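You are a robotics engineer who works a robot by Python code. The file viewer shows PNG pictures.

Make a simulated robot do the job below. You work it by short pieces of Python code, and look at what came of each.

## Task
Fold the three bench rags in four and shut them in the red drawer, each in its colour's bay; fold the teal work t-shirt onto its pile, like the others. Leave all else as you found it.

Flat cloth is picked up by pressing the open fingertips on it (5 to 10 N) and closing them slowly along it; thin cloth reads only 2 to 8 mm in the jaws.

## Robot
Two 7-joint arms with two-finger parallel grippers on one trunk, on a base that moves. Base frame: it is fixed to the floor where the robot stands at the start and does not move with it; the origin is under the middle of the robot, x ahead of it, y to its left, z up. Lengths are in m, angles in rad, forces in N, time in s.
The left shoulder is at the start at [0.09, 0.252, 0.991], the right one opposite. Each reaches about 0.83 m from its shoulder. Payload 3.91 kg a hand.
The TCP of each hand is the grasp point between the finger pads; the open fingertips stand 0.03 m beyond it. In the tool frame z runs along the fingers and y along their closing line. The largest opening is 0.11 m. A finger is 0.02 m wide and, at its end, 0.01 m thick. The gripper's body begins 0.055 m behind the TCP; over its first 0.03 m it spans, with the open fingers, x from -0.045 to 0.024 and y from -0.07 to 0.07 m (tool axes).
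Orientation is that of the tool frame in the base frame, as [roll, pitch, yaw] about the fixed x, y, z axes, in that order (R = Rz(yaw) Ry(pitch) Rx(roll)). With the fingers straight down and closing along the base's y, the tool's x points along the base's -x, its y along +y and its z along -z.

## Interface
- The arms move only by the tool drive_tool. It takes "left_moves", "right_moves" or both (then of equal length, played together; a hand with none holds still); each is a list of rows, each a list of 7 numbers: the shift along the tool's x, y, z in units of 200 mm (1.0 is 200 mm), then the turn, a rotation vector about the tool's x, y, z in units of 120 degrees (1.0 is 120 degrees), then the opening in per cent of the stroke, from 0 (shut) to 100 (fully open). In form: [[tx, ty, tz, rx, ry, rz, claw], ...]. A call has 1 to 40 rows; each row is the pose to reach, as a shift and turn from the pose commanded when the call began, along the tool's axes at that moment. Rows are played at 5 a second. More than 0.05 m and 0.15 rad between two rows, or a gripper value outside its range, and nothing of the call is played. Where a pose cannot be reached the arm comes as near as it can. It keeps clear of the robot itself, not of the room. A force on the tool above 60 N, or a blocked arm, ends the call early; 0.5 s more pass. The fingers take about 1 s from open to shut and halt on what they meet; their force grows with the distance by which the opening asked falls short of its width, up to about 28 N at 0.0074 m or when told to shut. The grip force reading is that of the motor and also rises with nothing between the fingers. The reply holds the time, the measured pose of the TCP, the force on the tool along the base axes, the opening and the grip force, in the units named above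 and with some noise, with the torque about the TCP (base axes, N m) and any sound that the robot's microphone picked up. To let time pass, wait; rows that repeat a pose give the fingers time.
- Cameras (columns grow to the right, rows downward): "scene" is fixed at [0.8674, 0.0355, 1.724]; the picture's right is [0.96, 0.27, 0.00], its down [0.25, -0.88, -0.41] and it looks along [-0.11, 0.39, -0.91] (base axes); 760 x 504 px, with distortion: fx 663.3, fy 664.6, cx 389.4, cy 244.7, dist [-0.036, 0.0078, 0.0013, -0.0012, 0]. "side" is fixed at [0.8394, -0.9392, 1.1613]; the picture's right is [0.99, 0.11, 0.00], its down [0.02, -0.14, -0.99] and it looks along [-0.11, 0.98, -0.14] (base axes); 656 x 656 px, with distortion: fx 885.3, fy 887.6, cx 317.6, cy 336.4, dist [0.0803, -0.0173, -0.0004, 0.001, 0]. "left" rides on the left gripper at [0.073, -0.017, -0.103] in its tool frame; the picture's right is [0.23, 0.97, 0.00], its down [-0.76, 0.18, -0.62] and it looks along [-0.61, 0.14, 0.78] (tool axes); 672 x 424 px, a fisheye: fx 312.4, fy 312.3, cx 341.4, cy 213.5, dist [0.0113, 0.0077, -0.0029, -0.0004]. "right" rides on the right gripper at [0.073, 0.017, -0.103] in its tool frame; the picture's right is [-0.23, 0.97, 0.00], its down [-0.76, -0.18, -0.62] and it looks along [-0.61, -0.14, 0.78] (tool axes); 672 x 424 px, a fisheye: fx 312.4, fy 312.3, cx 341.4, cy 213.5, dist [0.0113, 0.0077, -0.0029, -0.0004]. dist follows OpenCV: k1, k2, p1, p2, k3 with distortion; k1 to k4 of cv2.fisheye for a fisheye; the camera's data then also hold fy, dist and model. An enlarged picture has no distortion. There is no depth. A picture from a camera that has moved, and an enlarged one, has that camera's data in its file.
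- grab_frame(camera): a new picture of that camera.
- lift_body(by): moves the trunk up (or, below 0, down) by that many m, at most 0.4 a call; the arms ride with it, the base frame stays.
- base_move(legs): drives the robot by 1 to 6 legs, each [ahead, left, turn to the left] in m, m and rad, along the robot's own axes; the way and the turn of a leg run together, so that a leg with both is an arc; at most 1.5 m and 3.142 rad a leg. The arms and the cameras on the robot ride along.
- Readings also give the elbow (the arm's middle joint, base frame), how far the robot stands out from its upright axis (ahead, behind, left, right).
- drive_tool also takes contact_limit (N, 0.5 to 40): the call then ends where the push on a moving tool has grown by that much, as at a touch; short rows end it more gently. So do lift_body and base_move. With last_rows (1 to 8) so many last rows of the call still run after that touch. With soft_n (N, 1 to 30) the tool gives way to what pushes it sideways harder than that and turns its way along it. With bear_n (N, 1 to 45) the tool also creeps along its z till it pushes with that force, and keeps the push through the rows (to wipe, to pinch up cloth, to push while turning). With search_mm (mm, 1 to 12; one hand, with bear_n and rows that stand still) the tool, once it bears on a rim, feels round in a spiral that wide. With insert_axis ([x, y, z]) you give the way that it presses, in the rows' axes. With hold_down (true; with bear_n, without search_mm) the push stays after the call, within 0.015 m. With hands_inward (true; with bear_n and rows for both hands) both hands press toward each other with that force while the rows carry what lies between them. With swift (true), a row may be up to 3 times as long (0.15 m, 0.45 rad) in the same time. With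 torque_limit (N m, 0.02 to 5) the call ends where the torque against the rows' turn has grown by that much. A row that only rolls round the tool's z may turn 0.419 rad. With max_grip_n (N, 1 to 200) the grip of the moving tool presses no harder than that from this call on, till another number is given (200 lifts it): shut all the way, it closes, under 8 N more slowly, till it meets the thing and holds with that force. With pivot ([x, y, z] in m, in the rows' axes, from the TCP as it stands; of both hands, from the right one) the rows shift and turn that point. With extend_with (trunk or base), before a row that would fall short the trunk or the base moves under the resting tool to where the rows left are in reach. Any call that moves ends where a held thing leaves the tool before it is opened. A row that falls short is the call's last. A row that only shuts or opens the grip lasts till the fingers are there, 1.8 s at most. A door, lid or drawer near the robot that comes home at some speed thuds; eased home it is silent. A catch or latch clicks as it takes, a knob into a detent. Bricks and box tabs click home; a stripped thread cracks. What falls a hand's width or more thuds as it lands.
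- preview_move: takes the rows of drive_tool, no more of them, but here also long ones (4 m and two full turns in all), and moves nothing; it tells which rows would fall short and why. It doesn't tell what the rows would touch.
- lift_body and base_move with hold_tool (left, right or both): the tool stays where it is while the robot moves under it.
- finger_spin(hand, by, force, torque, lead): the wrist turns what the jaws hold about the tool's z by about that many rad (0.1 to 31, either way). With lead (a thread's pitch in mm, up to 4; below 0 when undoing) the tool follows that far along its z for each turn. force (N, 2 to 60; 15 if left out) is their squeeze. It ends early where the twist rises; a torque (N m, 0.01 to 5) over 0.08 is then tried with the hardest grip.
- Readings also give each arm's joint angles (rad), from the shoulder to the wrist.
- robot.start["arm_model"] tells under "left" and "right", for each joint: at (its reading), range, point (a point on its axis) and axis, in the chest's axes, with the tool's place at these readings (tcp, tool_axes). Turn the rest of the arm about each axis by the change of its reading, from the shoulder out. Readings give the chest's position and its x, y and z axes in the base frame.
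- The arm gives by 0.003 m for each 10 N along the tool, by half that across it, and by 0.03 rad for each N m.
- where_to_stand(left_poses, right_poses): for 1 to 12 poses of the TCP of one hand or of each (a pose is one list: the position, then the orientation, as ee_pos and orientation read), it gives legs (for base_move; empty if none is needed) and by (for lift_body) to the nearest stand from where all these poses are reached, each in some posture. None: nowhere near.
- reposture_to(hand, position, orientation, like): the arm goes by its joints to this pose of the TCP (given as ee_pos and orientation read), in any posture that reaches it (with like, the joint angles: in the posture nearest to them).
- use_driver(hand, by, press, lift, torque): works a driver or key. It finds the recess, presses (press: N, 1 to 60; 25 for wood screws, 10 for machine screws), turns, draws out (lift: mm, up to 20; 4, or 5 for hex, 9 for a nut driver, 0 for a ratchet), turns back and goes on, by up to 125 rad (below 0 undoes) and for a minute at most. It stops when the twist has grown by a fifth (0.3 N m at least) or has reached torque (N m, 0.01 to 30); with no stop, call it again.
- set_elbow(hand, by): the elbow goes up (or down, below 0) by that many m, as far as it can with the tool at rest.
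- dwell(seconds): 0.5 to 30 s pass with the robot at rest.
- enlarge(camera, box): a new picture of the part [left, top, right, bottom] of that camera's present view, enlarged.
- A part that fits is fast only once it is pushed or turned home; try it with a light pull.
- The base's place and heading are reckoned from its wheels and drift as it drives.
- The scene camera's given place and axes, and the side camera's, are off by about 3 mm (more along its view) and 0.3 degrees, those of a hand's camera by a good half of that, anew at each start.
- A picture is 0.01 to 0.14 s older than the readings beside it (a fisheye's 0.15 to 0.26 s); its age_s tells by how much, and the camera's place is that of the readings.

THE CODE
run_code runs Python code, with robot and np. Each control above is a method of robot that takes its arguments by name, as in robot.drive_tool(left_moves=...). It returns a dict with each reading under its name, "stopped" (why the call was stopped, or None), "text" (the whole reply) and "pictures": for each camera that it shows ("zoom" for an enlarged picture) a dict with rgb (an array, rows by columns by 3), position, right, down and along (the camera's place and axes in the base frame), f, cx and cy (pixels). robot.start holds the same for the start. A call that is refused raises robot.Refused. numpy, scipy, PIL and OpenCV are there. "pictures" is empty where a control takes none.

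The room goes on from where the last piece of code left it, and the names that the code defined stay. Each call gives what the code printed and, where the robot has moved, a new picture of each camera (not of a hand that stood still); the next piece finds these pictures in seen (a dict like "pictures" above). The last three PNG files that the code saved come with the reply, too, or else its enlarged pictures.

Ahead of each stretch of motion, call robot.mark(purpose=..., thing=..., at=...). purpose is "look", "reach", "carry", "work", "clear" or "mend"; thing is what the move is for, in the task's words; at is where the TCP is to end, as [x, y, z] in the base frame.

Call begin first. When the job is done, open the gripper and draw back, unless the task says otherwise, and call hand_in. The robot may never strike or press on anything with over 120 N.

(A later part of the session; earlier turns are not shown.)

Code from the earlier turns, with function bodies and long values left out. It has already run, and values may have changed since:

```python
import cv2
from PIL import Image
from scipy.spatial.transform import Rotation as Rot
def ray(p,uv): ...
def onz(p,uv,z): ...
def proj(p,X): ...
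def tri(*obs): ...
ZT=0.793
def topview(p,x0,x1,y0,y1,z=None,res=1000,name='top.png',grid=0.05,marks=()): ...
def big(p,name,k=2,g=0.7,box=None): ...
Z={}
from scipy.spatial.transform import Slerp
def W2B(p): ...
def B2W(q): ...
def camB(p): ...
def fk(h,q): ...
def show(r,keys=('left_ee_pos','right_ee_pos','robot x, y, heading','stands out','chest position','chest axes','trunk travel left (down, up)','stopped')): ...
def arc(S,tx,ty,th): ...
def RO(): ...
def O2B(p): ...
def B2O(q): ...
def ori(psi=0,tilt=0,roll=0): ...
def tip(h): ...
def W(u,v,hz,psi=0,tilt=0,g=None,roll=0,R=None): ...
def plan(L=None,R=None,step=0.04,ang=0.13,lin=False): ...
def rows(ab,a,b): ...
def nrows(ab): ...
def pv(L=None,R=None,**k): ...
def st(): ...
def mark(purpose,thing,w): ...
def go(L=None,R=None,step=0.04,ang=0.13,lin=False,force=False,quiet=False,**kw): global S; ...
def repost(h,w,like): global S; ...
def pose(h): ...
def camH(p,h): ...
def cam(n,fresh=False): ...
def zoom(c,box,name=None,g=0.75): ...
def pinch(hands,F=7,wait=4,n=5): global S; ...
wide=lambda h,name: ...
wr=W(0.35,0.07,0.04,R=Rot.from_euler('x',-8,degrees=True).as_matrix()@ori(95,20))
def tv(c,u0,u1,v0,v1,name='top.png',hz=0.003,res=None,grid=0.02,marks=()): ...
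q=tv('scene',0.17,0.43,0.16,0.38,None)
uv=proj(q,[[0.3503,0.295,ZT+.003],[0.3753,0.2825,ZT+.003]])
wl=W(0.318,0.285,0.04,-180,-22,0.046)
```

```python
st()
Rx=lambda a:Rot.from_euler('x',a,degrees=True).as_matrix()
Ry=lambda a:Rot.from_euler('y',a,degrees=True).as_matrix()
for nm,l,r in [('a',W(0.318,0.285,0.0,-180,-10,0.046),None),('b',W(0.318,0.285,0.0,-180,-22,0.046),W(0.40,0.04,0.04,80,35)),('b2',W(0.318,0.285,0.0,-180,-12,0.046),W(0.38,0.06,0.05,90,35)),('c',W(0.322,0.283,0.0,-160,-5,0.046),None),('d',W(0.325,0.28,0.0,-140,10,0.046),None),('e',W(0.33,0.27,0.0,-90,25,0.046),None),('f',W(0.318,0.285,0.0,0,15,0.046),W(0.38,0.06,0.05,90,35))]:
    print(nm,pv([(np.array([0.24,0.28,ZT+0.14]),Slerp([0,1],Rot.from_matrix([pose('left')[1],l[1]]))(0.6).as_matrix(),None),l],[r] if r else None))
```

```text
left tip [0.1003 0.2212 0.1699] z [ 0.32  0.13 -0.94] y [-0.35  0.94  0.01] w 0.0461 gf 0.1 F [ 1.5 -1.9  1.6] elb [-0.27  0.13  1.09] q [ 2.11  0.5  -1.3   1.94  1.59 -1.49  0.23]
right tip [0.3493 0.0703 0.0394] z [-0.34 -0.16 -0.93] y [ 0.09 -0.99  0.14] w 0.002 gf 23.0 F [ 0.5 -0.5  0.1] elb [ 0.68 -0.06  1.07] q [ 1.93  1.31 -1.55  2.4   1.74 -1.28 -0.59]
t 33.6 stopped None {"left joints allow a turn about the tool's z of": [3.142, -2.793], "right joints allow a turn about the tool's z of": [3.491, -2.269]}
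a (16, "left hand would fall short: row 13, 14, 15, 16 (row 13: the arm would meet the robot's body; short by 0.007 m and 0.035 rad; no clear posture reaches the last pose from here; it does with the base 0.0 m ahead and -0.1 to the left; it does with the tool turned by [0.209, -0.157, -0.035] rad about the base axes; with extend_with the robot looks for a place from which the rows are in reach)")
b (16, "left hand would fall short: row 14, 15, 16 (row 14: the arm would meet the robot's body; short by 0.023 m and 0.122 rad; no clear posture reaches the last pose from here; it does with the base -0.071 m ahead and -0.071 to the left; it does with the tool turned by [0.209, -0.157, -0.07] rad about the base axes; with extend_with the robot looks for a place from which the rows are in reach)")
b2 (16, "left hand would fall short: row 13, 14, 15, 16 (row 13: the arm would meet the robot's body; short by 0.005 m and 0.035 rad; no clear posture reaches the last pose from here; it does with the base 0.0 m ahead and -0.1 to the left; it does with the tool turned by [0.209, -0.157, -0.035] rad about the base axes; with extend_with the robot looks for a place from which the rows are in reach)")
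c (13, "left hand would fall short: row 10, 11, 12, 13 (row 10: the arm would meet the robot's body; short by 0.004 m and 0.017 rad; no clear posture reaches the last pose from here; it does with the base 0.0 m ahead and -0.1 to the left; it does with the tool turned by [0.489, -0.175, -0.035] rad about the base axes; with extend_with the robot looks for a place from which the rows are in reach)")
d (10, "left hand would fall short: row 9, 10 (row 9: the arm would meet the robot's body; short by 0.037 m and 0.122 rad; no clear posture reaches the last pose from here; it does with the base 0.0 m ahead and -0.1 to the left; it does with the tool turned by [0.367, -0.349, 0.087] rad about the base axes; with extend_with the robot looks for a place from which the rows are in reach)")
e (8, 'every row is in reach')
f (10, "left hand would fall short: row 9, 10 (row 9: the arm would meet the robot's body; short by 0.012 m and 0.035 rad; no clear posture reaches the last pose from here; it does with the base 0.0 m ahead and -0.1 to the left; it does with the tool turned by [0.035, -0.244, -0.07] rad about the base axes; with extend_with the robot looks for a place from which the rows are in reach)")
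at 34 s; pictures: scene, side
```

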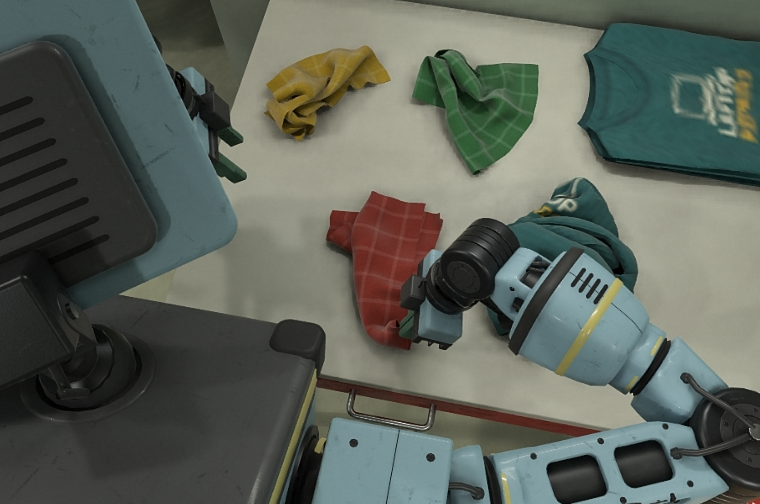

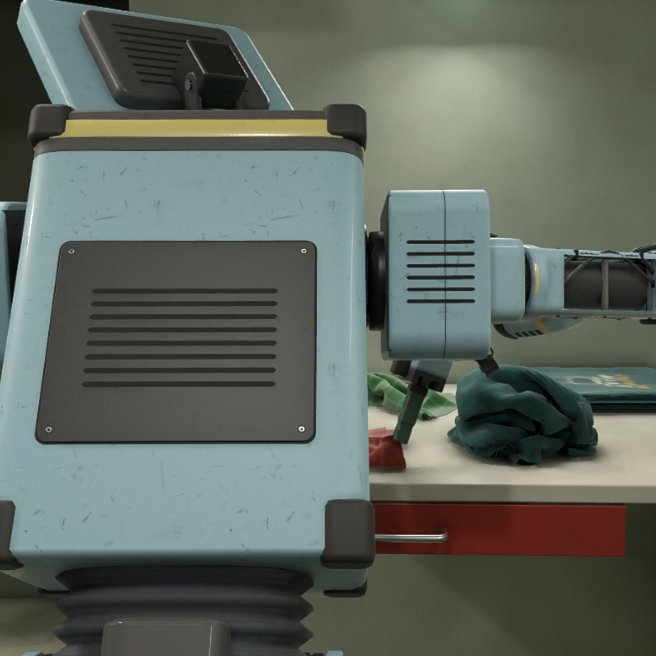

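```python
wl=W(0.318,0.285,0.04,-180,-12,0.046)
mark('reach','red bench rag',wl)
S=robot.base_move(legs=[[0,0,-0.2]],hold_tool='right');st()
print(pv([W(0.26,0.27,0.11,-135,-5),W(0.318,0.285,0.0,-180,-12,0.046)]))
go([W(0.26,0.27,0.11,-135,-5),wl],None)
zoom('left',[220,40,460,260],'a');
```

```text
left tip [0.1962 0.2166 0.17  ] z [ 0.34  0.06 -0.94] y [-0.15  0.99  0.01] w 0.0461 gf 0.0 F [ 1.1 -2.   1.5] elb [-0.19  0.2   1.09] q [ 2.11  0.5  -1.3   1.94  1.58 -1.48  0.22]
right tip [0.3506 0.0696 0.0391] z [-0.34 -0.16 -0.93] y [ 0.08 -0.99  0.14] w 0.002 gf 23.5 F [ 0.6 -1.   0. ] elb [ 0.67 -0.08  1.06] q [ 1.97  0.98 -1.57  2.23  1.76 -1.31 -0.63]
t 35.9 stopped None {}
(15, 'every row is in reach')
left tip [0.3184 0.2854 0.0403] z [ 0.    0.2  -0.98] y [ 1.   -0.01 -0.  ] w 0.0461 gf 0.0 F [ 0.3 -3.7  1.9] elb [0.   0.18 1.07] q [ 2.08 -0.08 -1.64  1.2   1.36 -1.48 -1.65]
right tip [0.3506 0.0696 0.039 ] z [-0.34 -0.16 -0.93] y [ 0.08 -0.99  0.14] w 0.002 gf 23.9 F [ 0.4 -0.7 -0.2] elb [ 0.67 -0.08  1.06] q [ 1.97  0.98 -1.57  2.23  1.76 -1.31 -0.63]
t 39.4 stopped None {"left joints allow a turn about the tool's z of": [1.222, -5.061]}
at 39 s; pictures: scene, left, side, a.png
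```

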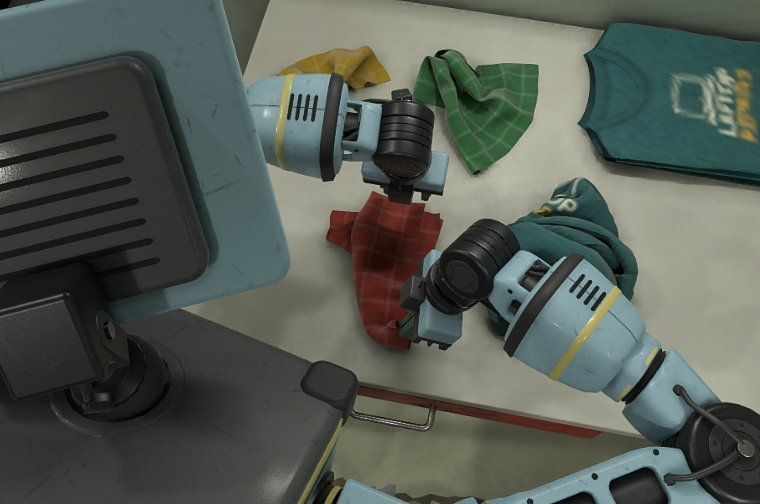

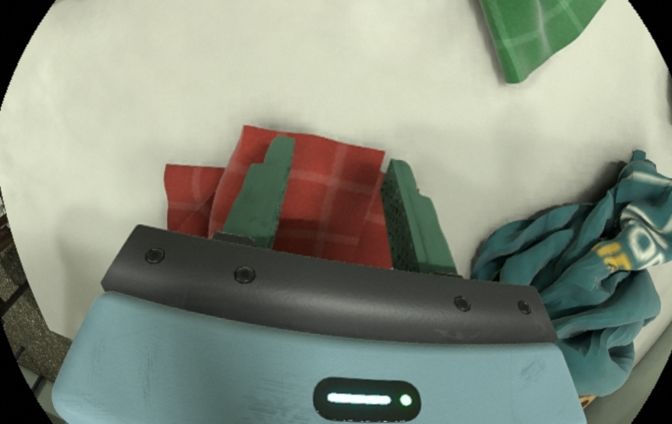

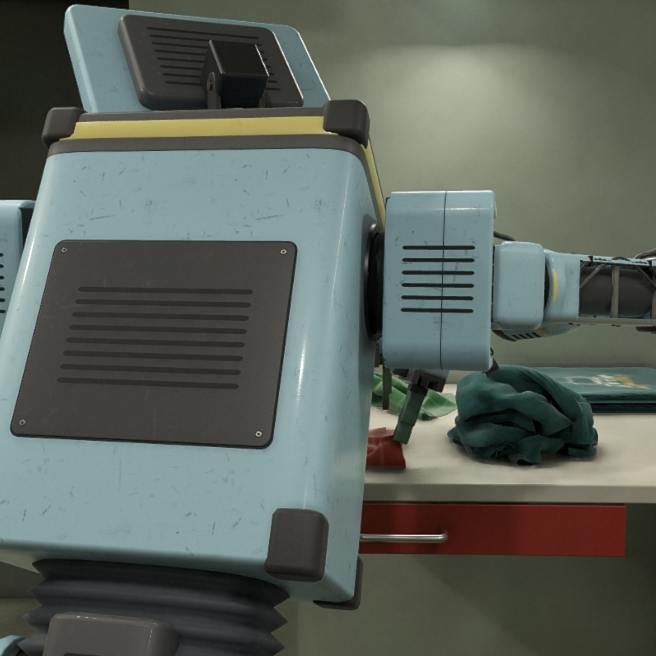

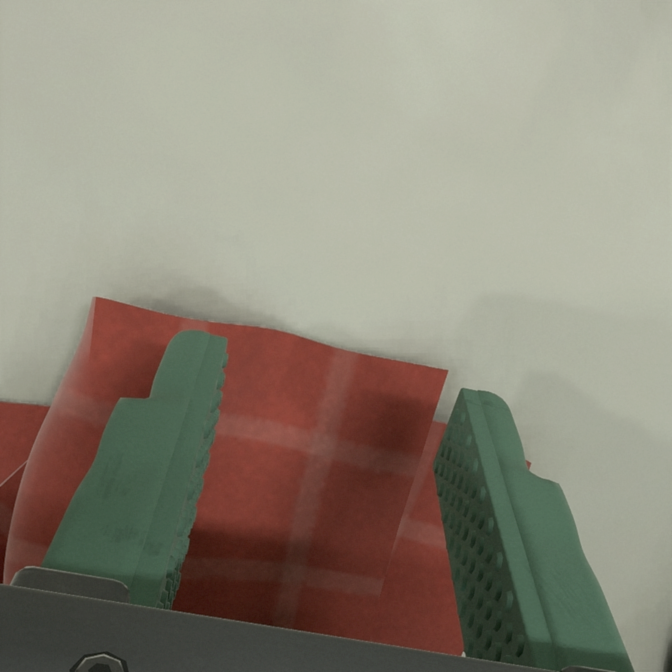

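```python
def foot(w,g=None):
    p,R,gg=w;g=gg/100*0.11 if g is None else g;t=p+0.03*R[:,2];out=[]
    for s in(-1,1):
        out.append(np.array([t+R[:,0]*x+R[:,1]*s*y for x,y in((-.01,g/2),(.01,g/2),(.01,g/2+.01),(-.01,g/2+.01))]))
    return out
def over(p,name,ws=(),pts=(),g=0.75):
    im=np.clip((p['rgb']/255.)**g*255*1.05,0,255).astype(np.uint8).copy()
    for w,c in zip(ws,[(0,255,255),(255,0,255),(255,255,0),(0,0,255)]):
        for f in foot(w): cv2.polylines(im,[proj(p,f).round().astype(np.int32)],True,c,1)
    for x in pts: cv2.circle(im,tuple(int(i) for i in proj(p,x)[0].round()),4,(255,255,255),1)
    Image.fromarray(im).save(name+'.png')
def cur(h): p,R=pose(h);return (p,R,S[h+'_width']/0.11*100)
a=Z['a'];print(onz(a,[(447,370),(270,330),(93,297),(440,422)],ZT+0.005))
over(a,'a',[cur('left'),W(0.318,0.285,0.002,-180,-12,0.046)])
```

```text
[[0.3457 0.2872 0.798 ]
 [0.3011 0.2878 0.798 ]
 [0.2597 0.2868 0.798 ]
 [0.3477 0.2738 0.798 ]]
at 39 s; pictures: a.png
```

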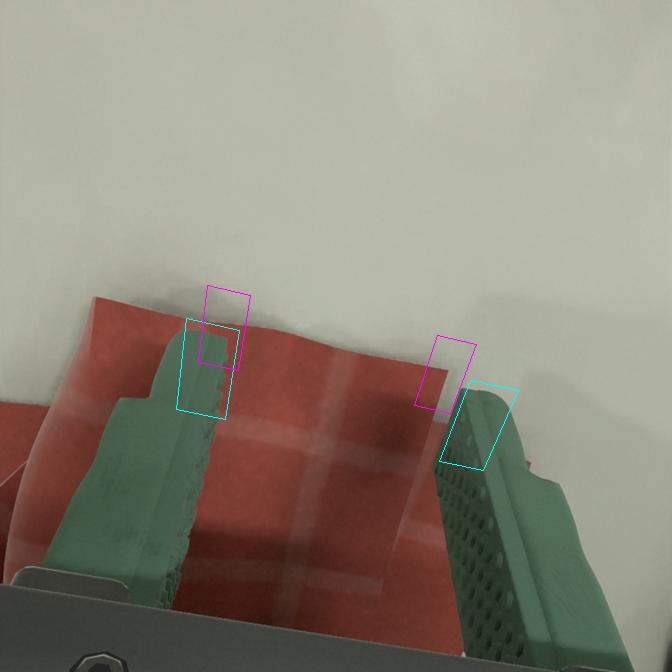

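```python
wl=W(0.312,0.282,0.004,-180,-8,0.046)
mark('reach','red bench rag',wl)
go([wl],None,step=0.015)
pinch(['left'],wait=3,n=7)
zoom('left',[260,60,440,240],'a');
```

```text
left tip [0.3119 0.281  0.0047] z [ 0.    0.14 -0.99] y [1. 0. 0.] w 0.0461 gf 0.2 F [ 0.5 -3.6  4.6] elb [-0.    0.18  1.05] q [ 2.01 -0.07 -1.64  1.17  1.37 -1.45 -1.68]
right tip [0.3505 0.0694 0.0392] z [-0.34 -0.16 -0.93] y [ 0.08 -0.99  0.14] w 0.002 gf 24.1 F [ 0.4 -0.8 -0.3] elb [ 0.67 -0.08  1.06] q [ 1.98  0.98 -1.57  2.23  1.77 -1.31 -0.63]
t 40.4 stopped None {"left joints allow a turn about the tool's z of": [1.222, -5.061]}
left tip [0.3114 0.2811 0.0044] z [ 0.    0.14 -0.99] y [1. 0. 0.] w 0.0023 gf 24.6 F [-0.2 -3.4  6.5] elb [-0.    0.18  1.05] q [ 2.01 -0.07 -1.64  1.17  1.36 -1.46 -1.68]
right tip [0.3505 0.0693 0.0392] z [-0.34 -0.16 -0.93] y [ 0.08 -0.99  0.14] w 0.002 gf 23.7 F [ 0.6 -0.7 -0.1] elb [ 0.67 -0.08  1.06] q [ 1.98  0.98 -1.57  2.23  1.77 -1.31 -0.63]
t 43.3 stopped None {'left_mean force': [1.1, -3.4, 6.52], 'right_mean force': [0.56, -0.61, 0.0], "left joints allow a turn about the tool's z of": [1.222, -5.061]}
at 43 s; pictures: scene, left, side, a.png
```

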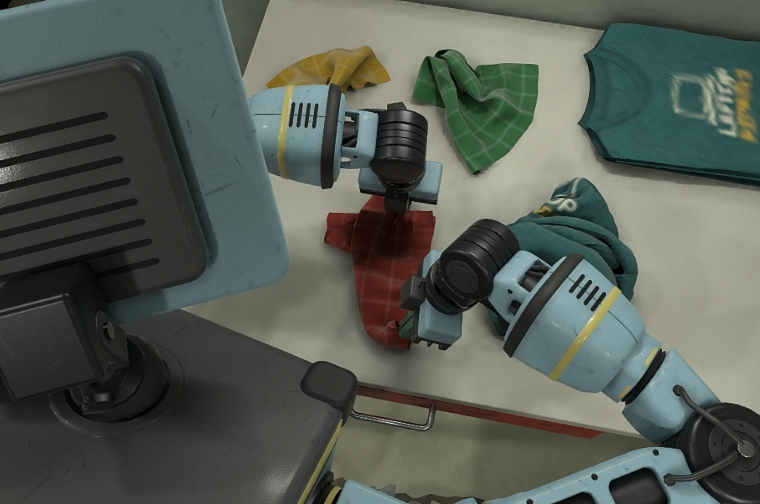

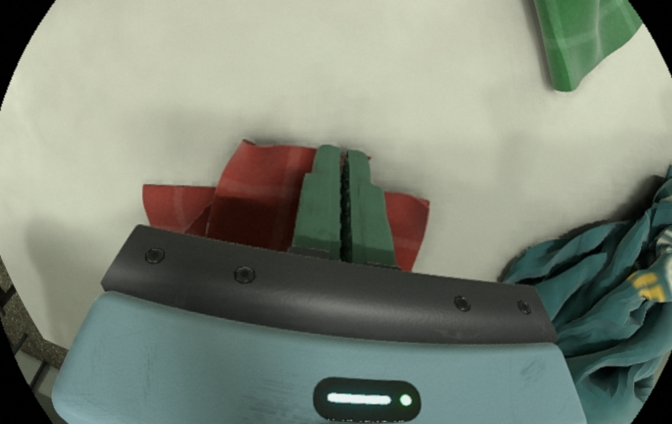

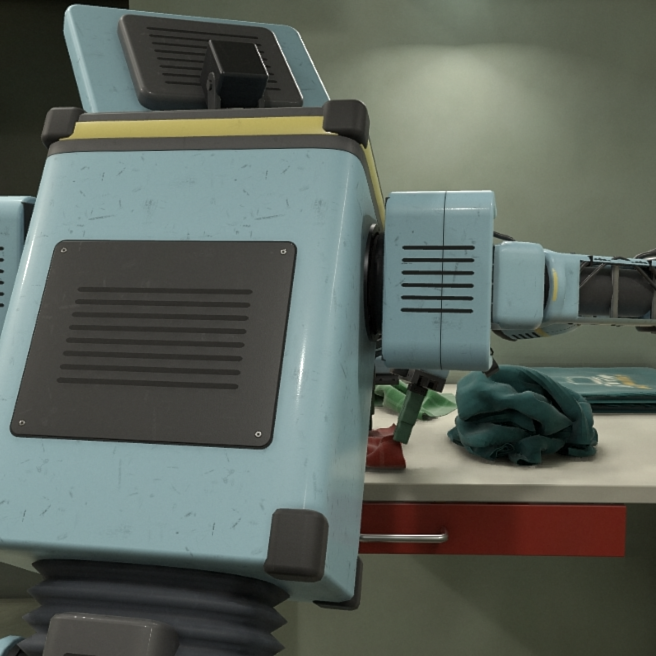

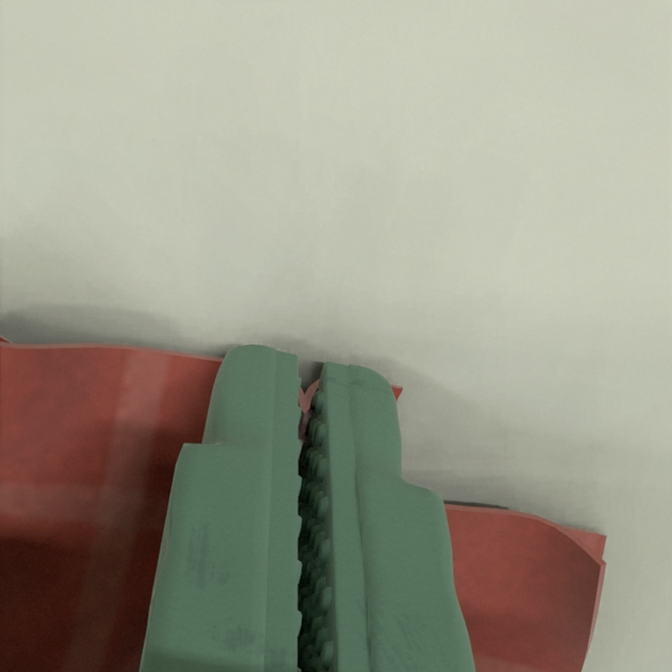

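```python
wl=W(0.13,0.25,0.29,-95,50);wr=W(0.335,0.23,0.29,85,50)
mark('work','red bench rag',wl)
go([W(0.28,0.27,0.07,-165,0),W(0.19,0.26,0.18,-125,25),wl],[W(0.35,0.09,0.08,93,22),W(0.345,0.15,0.18,80,35),wr],step=0.03)
zoom('scene',[200,60,520,330],'a');wide('left','b');wide('right','c');
```

```text
left tip [0.1313 0.2487 0.2886] z [ 0.76 -0.07 -0.64] y [0.09 1.   0.  ] w 0.0026 gf 24.5 F [ 2.  -2.8  2.3] elb [-0.3   0.16  1.08] q [ 2.    0.84 -0.99  1.9   1.98 -1.25 -0.36]
right tip [0.3355 0.2305 0.2901] z [-0.77  0.06 -0.64] y [-0.09 -1.    0.01] w 0.002 gf 23.7 F [ 0.5 -0.5 -0.1] elb [ 0.64 -0.03  1.11] q [ 2.14  0.81 -1.2   1.64  2.26 -1.35 -0.78]
t 46.6 stopped None {"left joints allow a turn about the tool's z of": [2.618, -3.84], "right joints allow a turn about the tool's z of": [4.189, -2.443]}
at 50 s; pictures: scene, right, left, side, a.png, b.png, c.png
```

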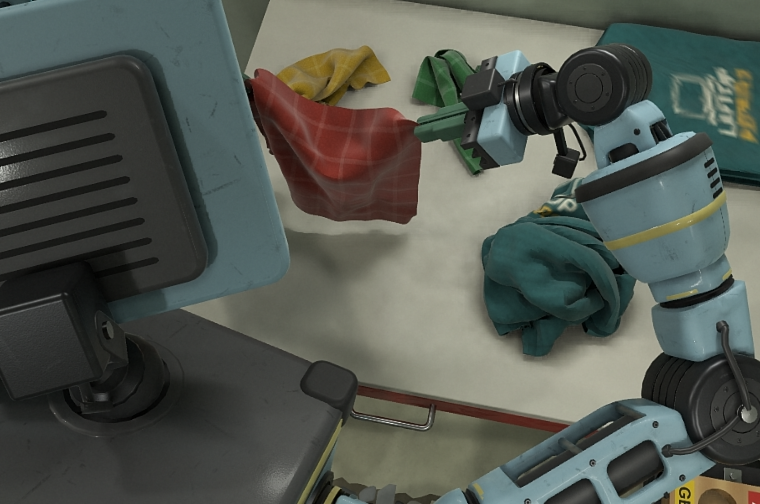

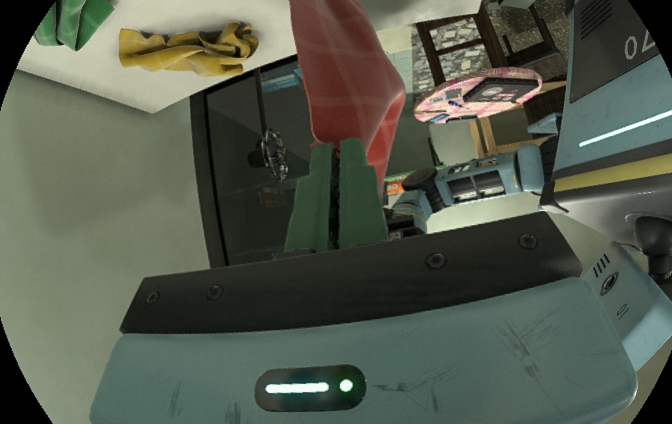

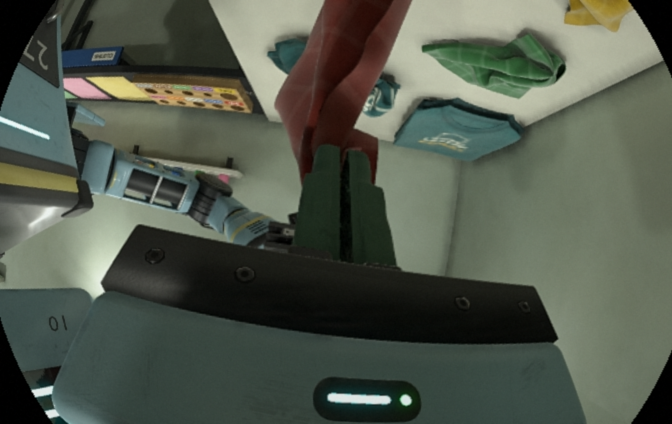

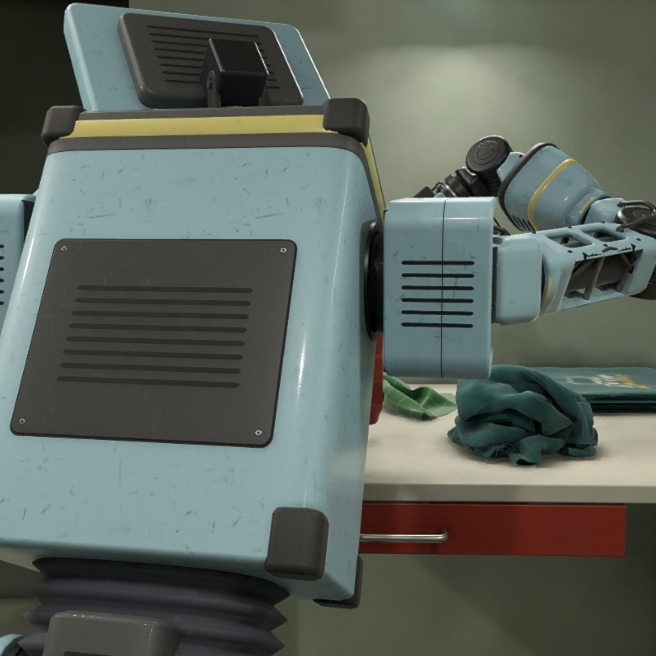

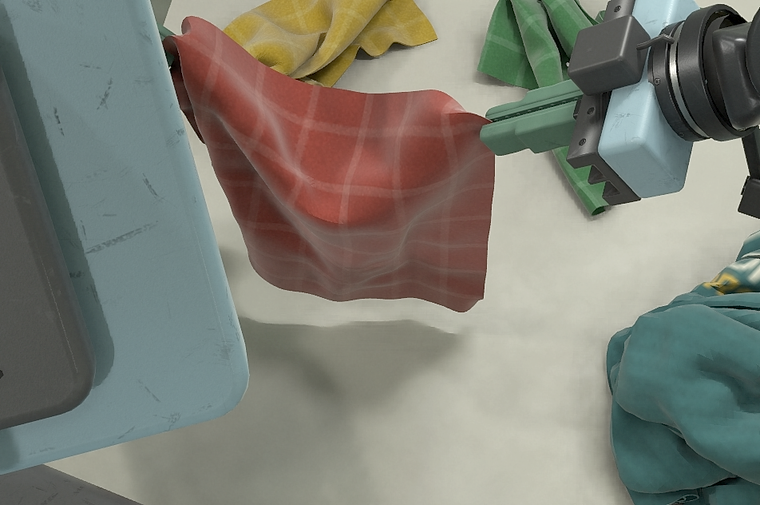

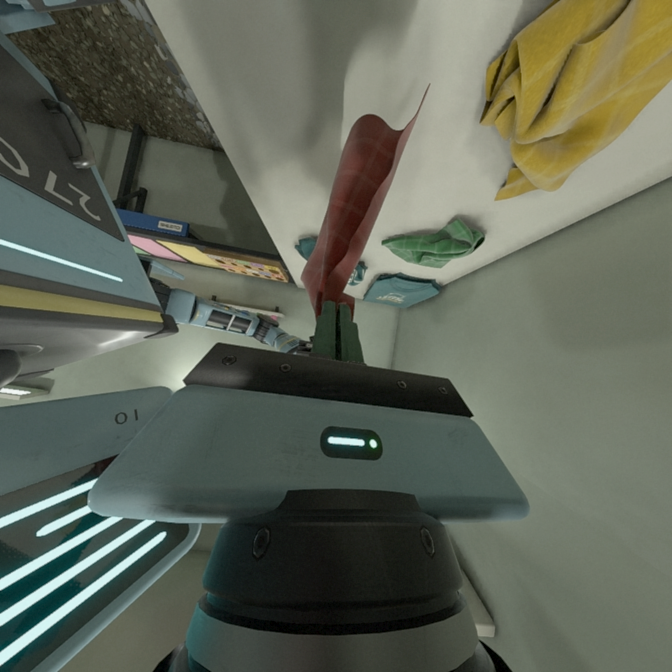

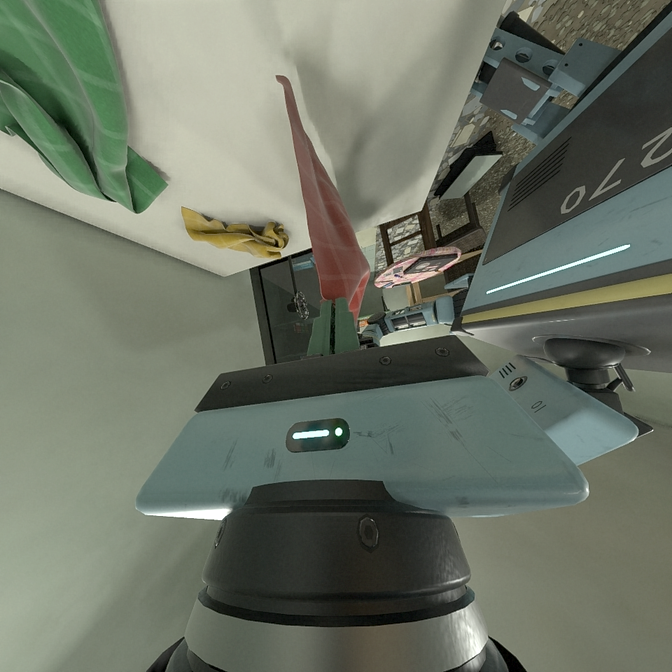

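```python
a,b,c=Z['a'],Z['b'],Z['c']
print('BR',tri((a,(484,298)),(c,(276,76))))
for h in (0.02,0.03,0.04,0.05): print(h,onz(b,(429,84),ZT+h),onz(a,(262,278),ZT+h),onz(a,(484,298),ZT+h))
for v in(0.10,0.12,0.14):
  for t in(15,30):
    print(v,t,pv([W(0.04,0.26,0.27,-90,45),W(0.04,v,0.125,-90,t)],[W(0.285,0.26,0.27,90,45),W(0.285,v,0.125,90,t)])[1][:150])
```

```text
BR (array([0.3412, 0.246 , 0.8367]), [0.0014, 0.0014])
0.02 [0.1383 0.3083 0.813 ] [0.1571 0.2401 0.813 ] [0.3408 0.2563 0.813 ]
0.03 [0.133  0.3062 0.823 ] [0.1596 0.2353 0.823 ] [0.3413 0.2514 0.823 ]
0.04 [0.1277 0.3041 0.833 ] [0.1621 0.2305 0.833 ] [0.3418 0.2464 0.833 ]
0.05 [0.1224 0.3021 0.843 ] [0.1646 0.2258 0.843 ] [0.3423 0.2415 0.843 ]
0.1 15 left hand would fall short: row 11 (row 11: joint 4 at its end (1 is at the shoulder); short by 0.008 m and 0.017 rad; the last pose is in reach with 
0.1 30 left hand would fall short: row 11 (row 11: joint 4 at its end (1 is at the shoulder); short by 0.028 m and 0.017 rad; the last pose is in reach with 
0.12 15 every row is in reach
0.12 30 left hand would fall short: row 10 (row 10: joint 4 at its end (1 is at the shoulder); short by 0.005 m and 0.0 rad; the last pose is in reach with th
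0.14 15 every row is in reach
0.14 30 every row is in reach
at 50 s; pictures: scene, side
```

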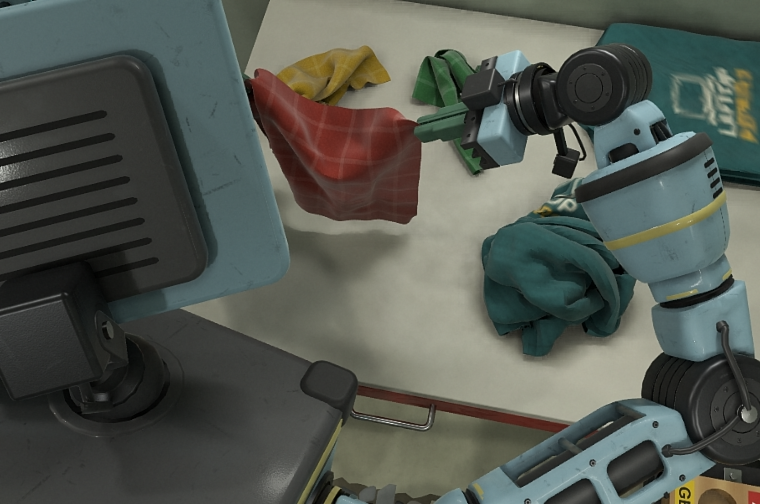

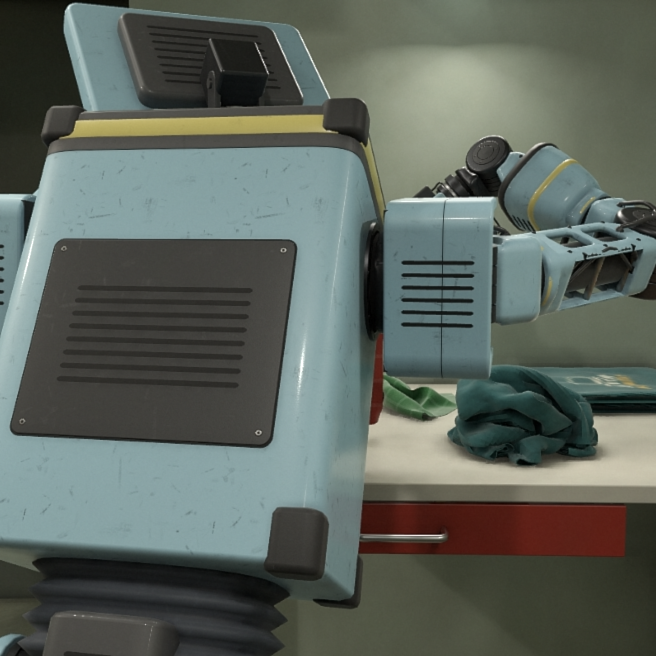

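```python
wl=W(0.04,0.125,0.105,-90,18);wr=W(0.28,0.125,0.105,90,18)
mark('work','red bench rag',wl)
go([W(0.04,0.30,0.275,-90,45),W(0.04,0.23,0.195,-90,32),wl],[W(0.28,0.30,0.275,90,45),W(0.28,0.23,0.195,90,32),wr],step=[0.03,0.02,0.02])
wide('left','b');wide('right','c');
```

```text
left tip [0.0393 0.125  0.1055] z [ 0.31 -0.   -0.95] y [-0.01  1.   -0.  ] w 0.0026 gf 24.5 F [ 0.8 -2.3  1.7] elb [-0.35  0.12  1.06] q [ 1.9   1.03 -1.23  2.48  1.61 -1.44  0.07]
right tip [0.2802 0.1258 0.1043] z [-0.31  0.   -0.95] y [-0. -1. -0.] w 0.002 gf 23.7 F [ 0.5 -0.5  0. ] elb [ 0.62 -0.01  1.11] q [ 2.18  0.72 -1.57  2.17  1.74 -1.29 -0.35]
t 53.6 stopped None {"left joints allow a turn about the tool's z of": [2.967, -2.793], "right joints allow a turn about the tool's z of": [3.84, -2.618]}
at 54 s; pictures: scene, right, left, side, b.png, c.png
```

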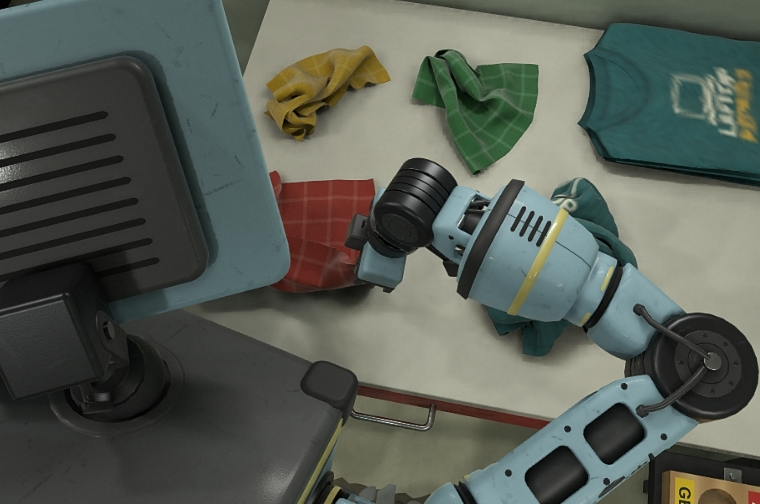

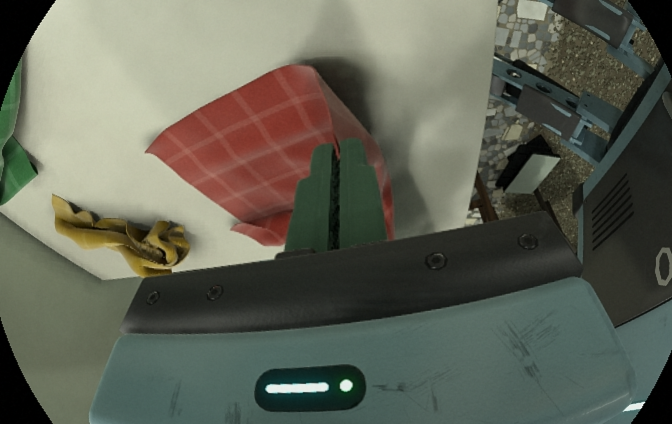

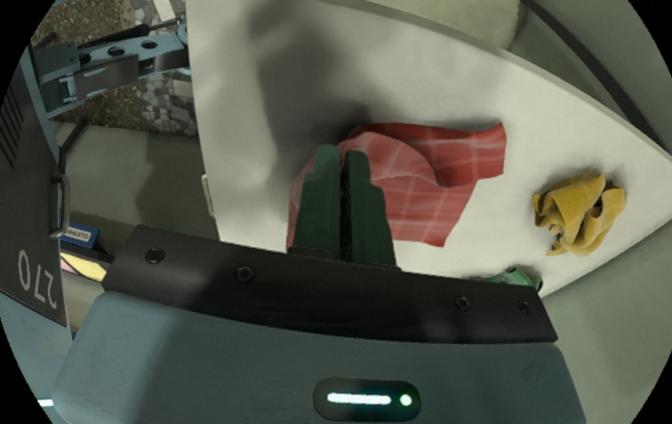

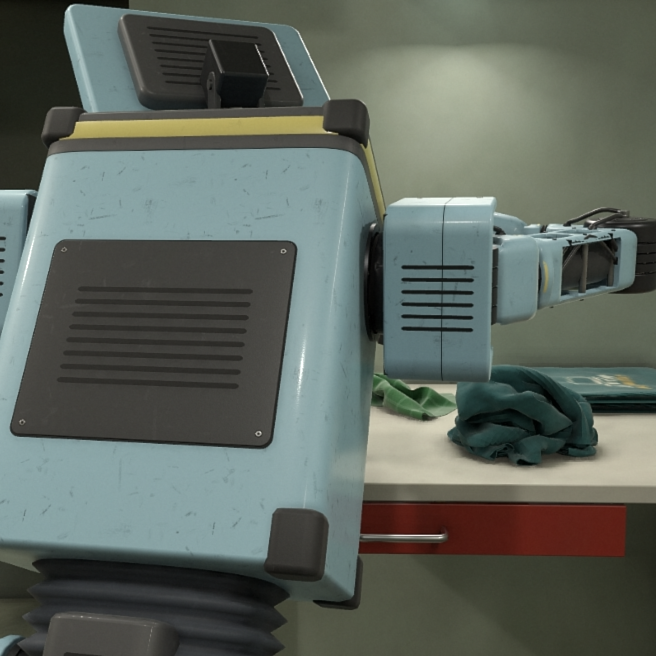

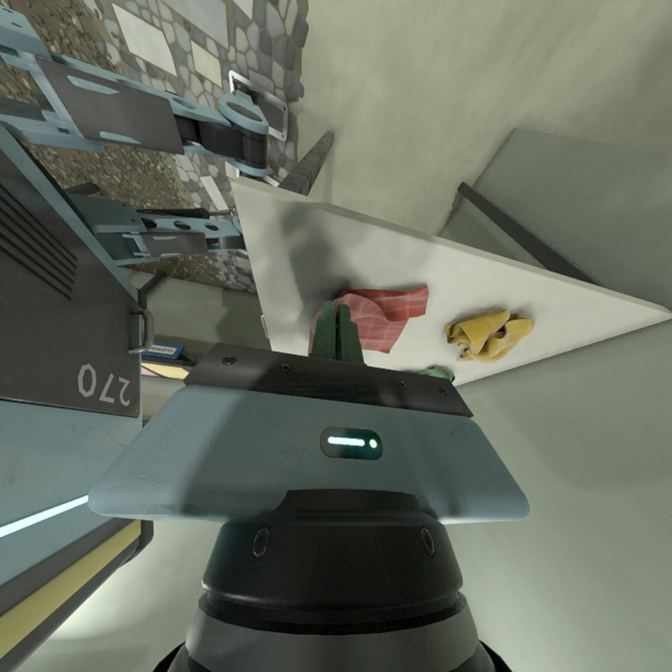

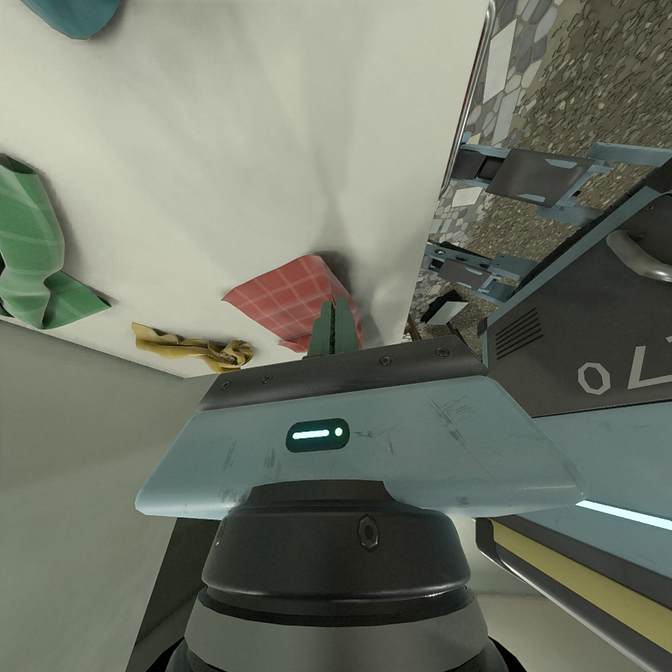

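```python
zoom('left',[290,80,540,280],'a');zoom('right',[130,40,420,270],'b');tv('left',-0.03,0.37,0.05,0.40,'c.png');
```

```text
at 54 s; pictures: a.png, b.png, c.png
```

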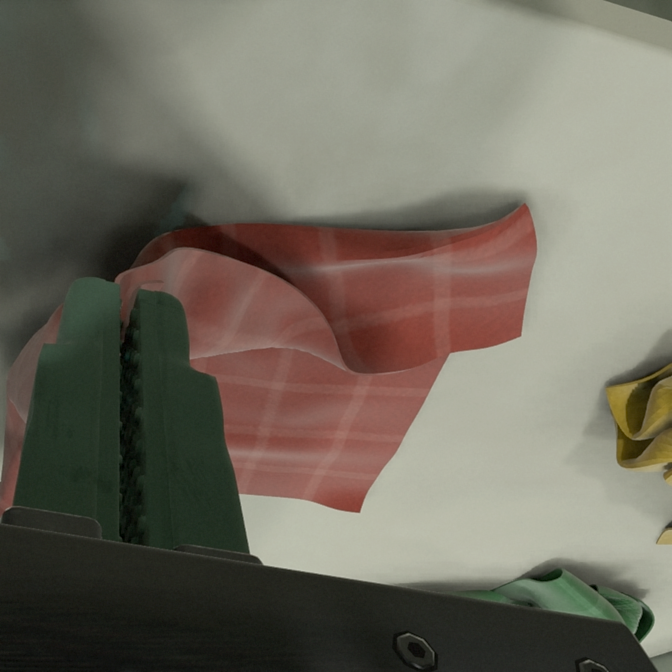

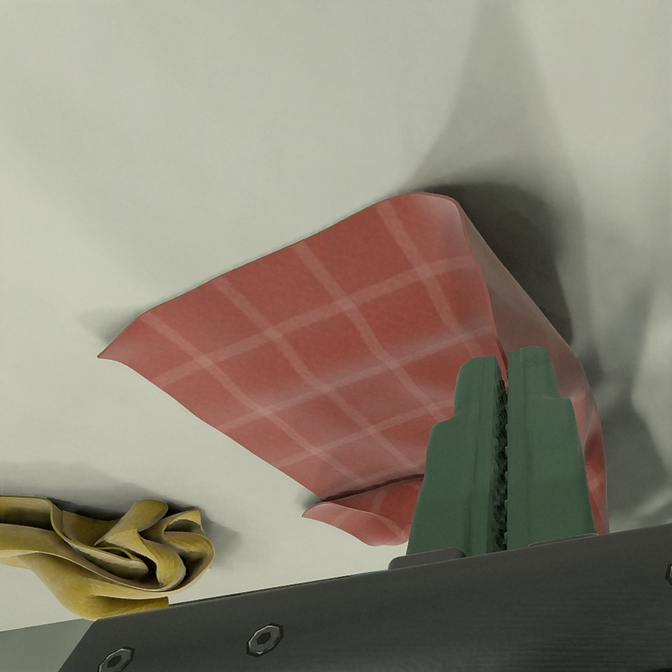

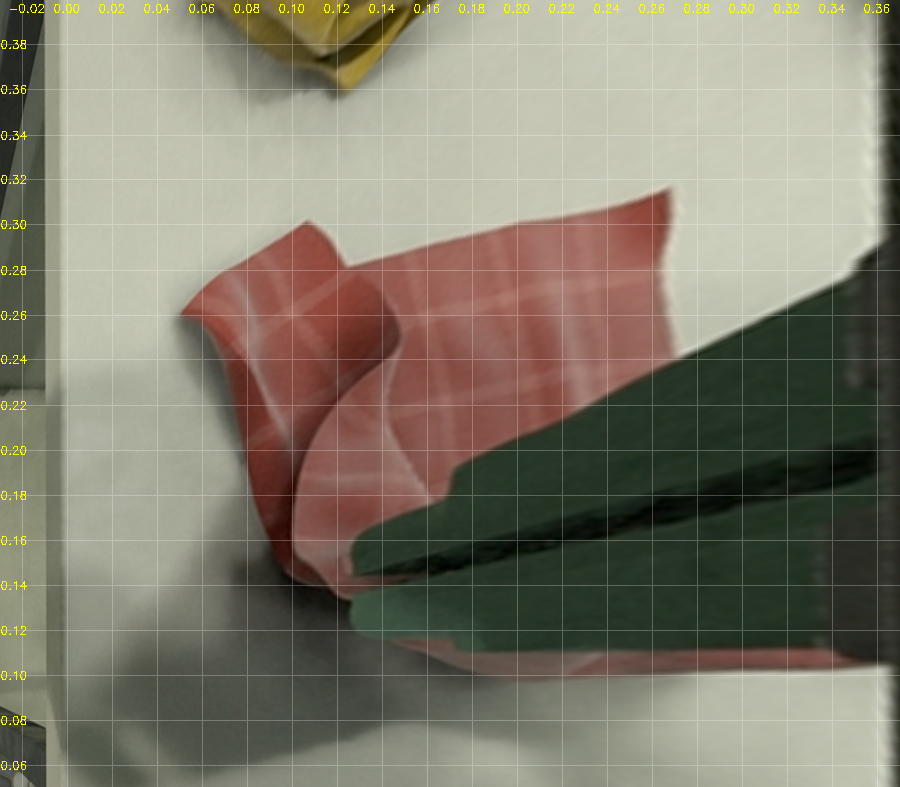

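```python
def H2(uc,v,hz,d,lean=0,tl=-5,tr=5,g=None,yaw=0):
    "both hands on an edge along u, jaws closing across it"
    Y=Rot.from_euler('z',yaw,degrees=True).as_matrix();e=Y[:,0]*d/2
    return (W(uc-e[0],v-e[1],hz,R=Y@Rx(lean)@ori(-90,tl),g=g),W(uc+e[0],v+e[1],hz,R=Y@Rx(lean)@ori(90,tr),g=g))
def go2(ws,**k): return go([w[0] for w in ws],[w[1] for w in ws],**k)
def pv2(ws,**k): return pv([w[0] for w in ws],[w[1] for w in ws],**k)
ws=[H2(0.16,0.21,0.2,0.258,18,3,8),H2(0.16,0.30,0.29,0.268,40,-6,3)]
mark('mend','red bench rag',ws[-1][0])
go2(ws,step=0.03)
zoom('scene',[200,30,520,300],'a');wide('left','b');wide('right','c');
```

```text
left tip [0.0274 0.2997 0.2907] z [-0.11  0.64 -0.76] y [0.   0.77 0.64] w 0.0026 gf 24.6 F [ 0.9 -2.4  1.9] elb [-0.27  0.15  1.2 ] q [ 2.54  0.73 -1.5   2.11  1.33 -1.82 -0.05]
right tip [0.2935 0.2999 0.2907] z [-0.05  0.64 -0.77] y [ 0.   -0.77 -0.64] w 0.002 gf 23.2 F [ 0.3 -0.7  0.1] elb [0.57 0.01 1.21] q [ 2.52  0.53 -1.53  1.87  1.36 -1.37 -0.39]
t 56.2 stopped None {"left joints allow a turn about the tool's z of": [2.967, -2.967], "right joints allow a turn about the tool's z of": [3.491, -2.618]}
at 59 s; pictures: scene, right, left, side, a.png, b.png, c.png
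```

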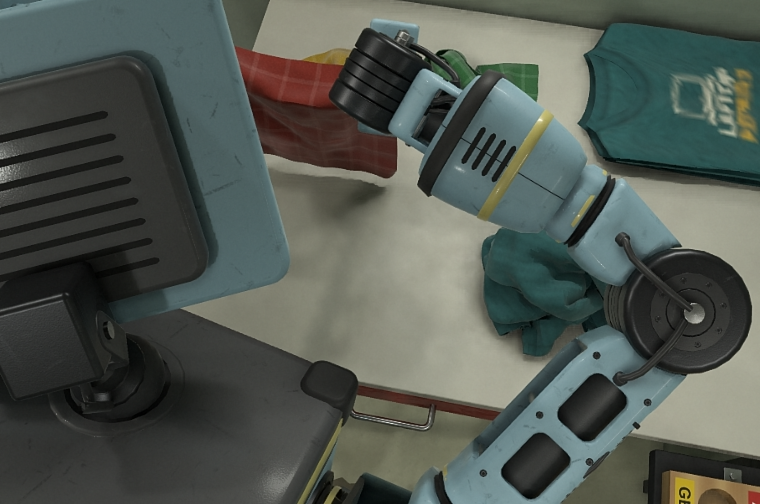

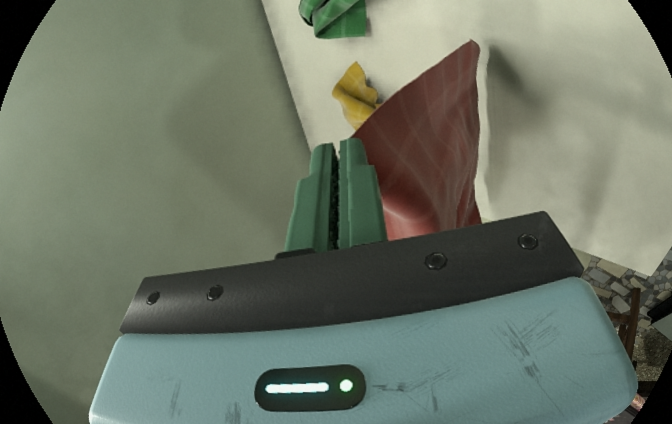

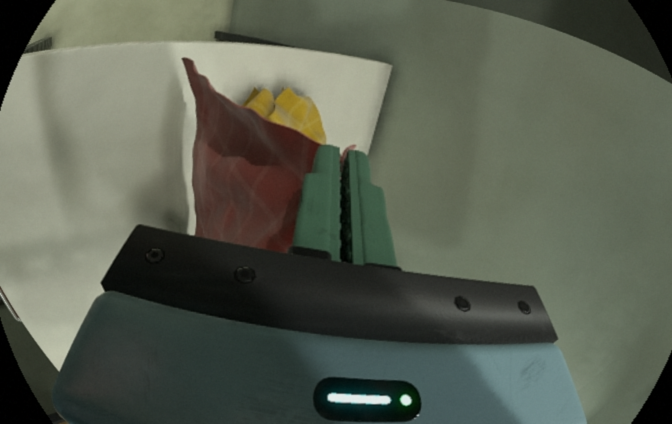

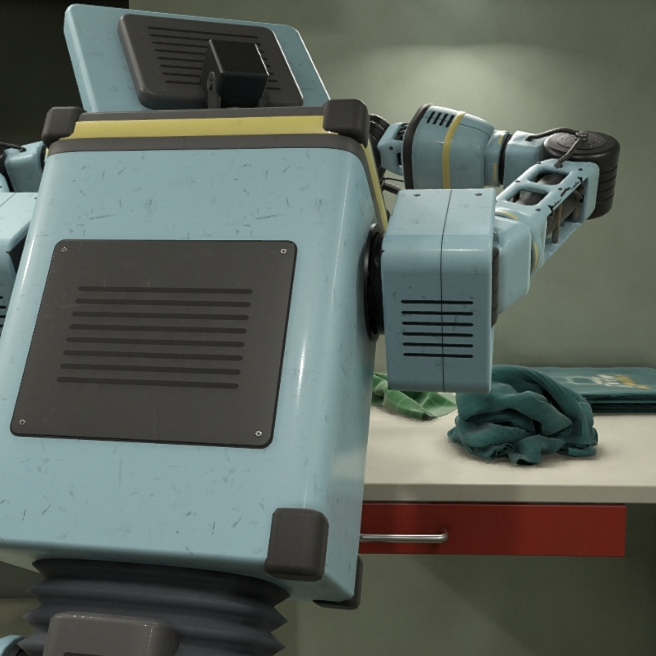

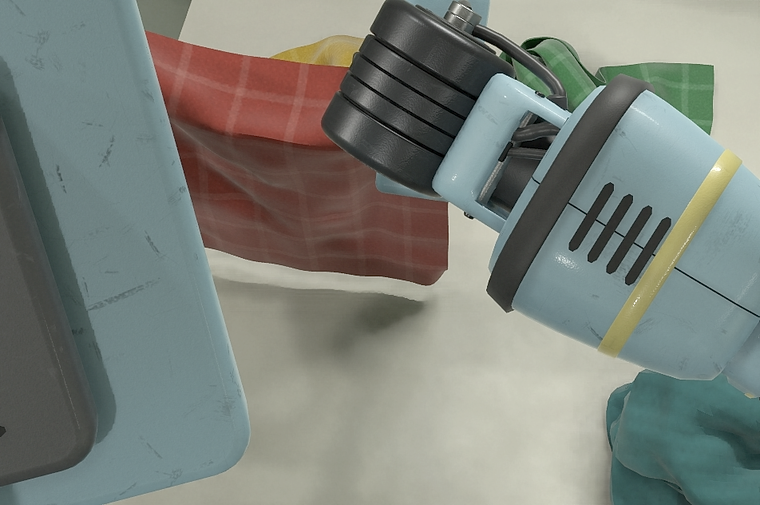

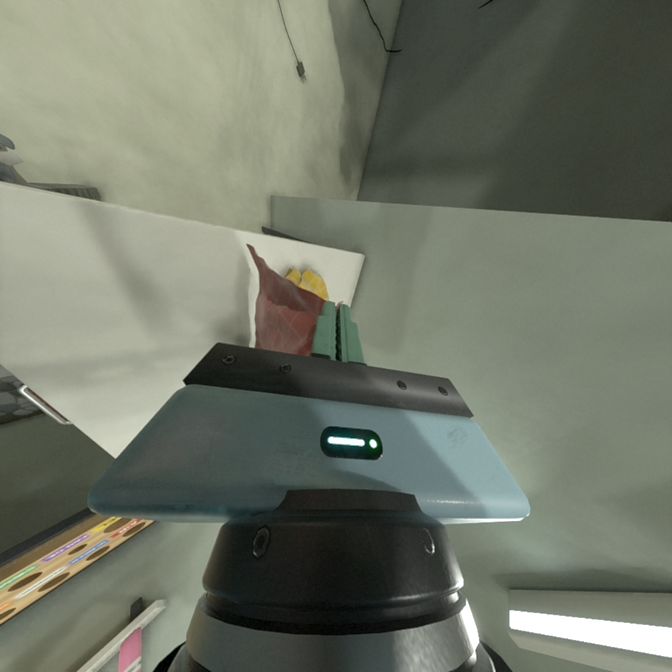

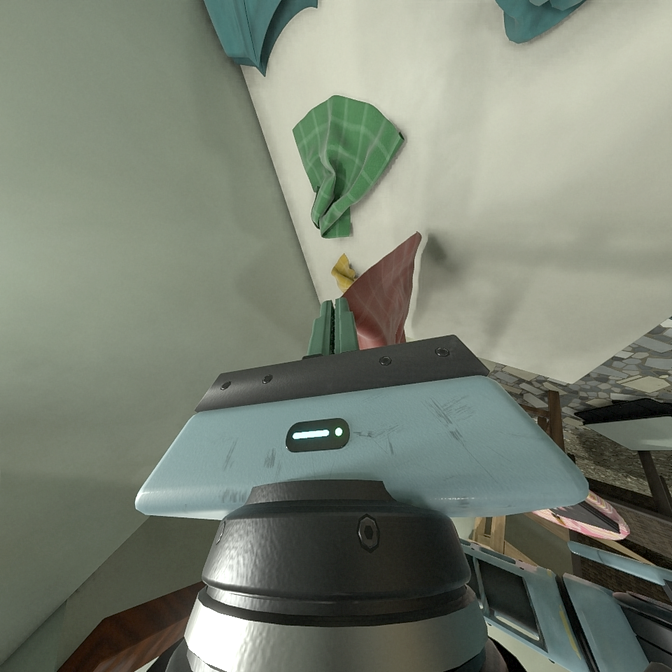

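```python
ws=[H2(0.16,0.275,0.24,0.27,30,-6,3),H2(0.16,0.205,0.175,0.27,15,-6,3),H2(0.16,0.13,0.11,0.27,0,-6,3)]
mark('work','red bench rag',ws[-1][0])
go2(ws,step=0.02)
tv('left',-0.03,0.37,0.05,0.40,'a.png');tv('right',-0.03,0.37,0.05,0.40,'b.png');
```

```text
left tip [0.0247 0.1304 0.1095] z [-0.1 -0.  -1. ] y [ 0.  1. -0.] w 0.0023 gf 24.3 F [ 0.  -2.3  1.6] elb [-0.27  0.17  1.12] q [ 2.24  0.77 -1.56  2.35  1.73 -1.68  0.22]
right tip [0.2945 0.1297 0.1087] z [-0.05 -0.   -1.  ] y [-0. -1.  0.] w 0.002 gf 23.6 F [ 0.3 -0.6 -0.2] elb [0.59 0.02 1.14] q [ 2.29  0.6  -1.64  2.12  1.73 -1.47 -0.25]
t 61.6 stopped None {"left joints allow a turn about the tool's z of": [3.142, -2.793], "right joints allow a turn about the tool's z of": [3.316, -2.618]}
at 62 s; pictures: scene, right, left, side, a.png, b.png
```

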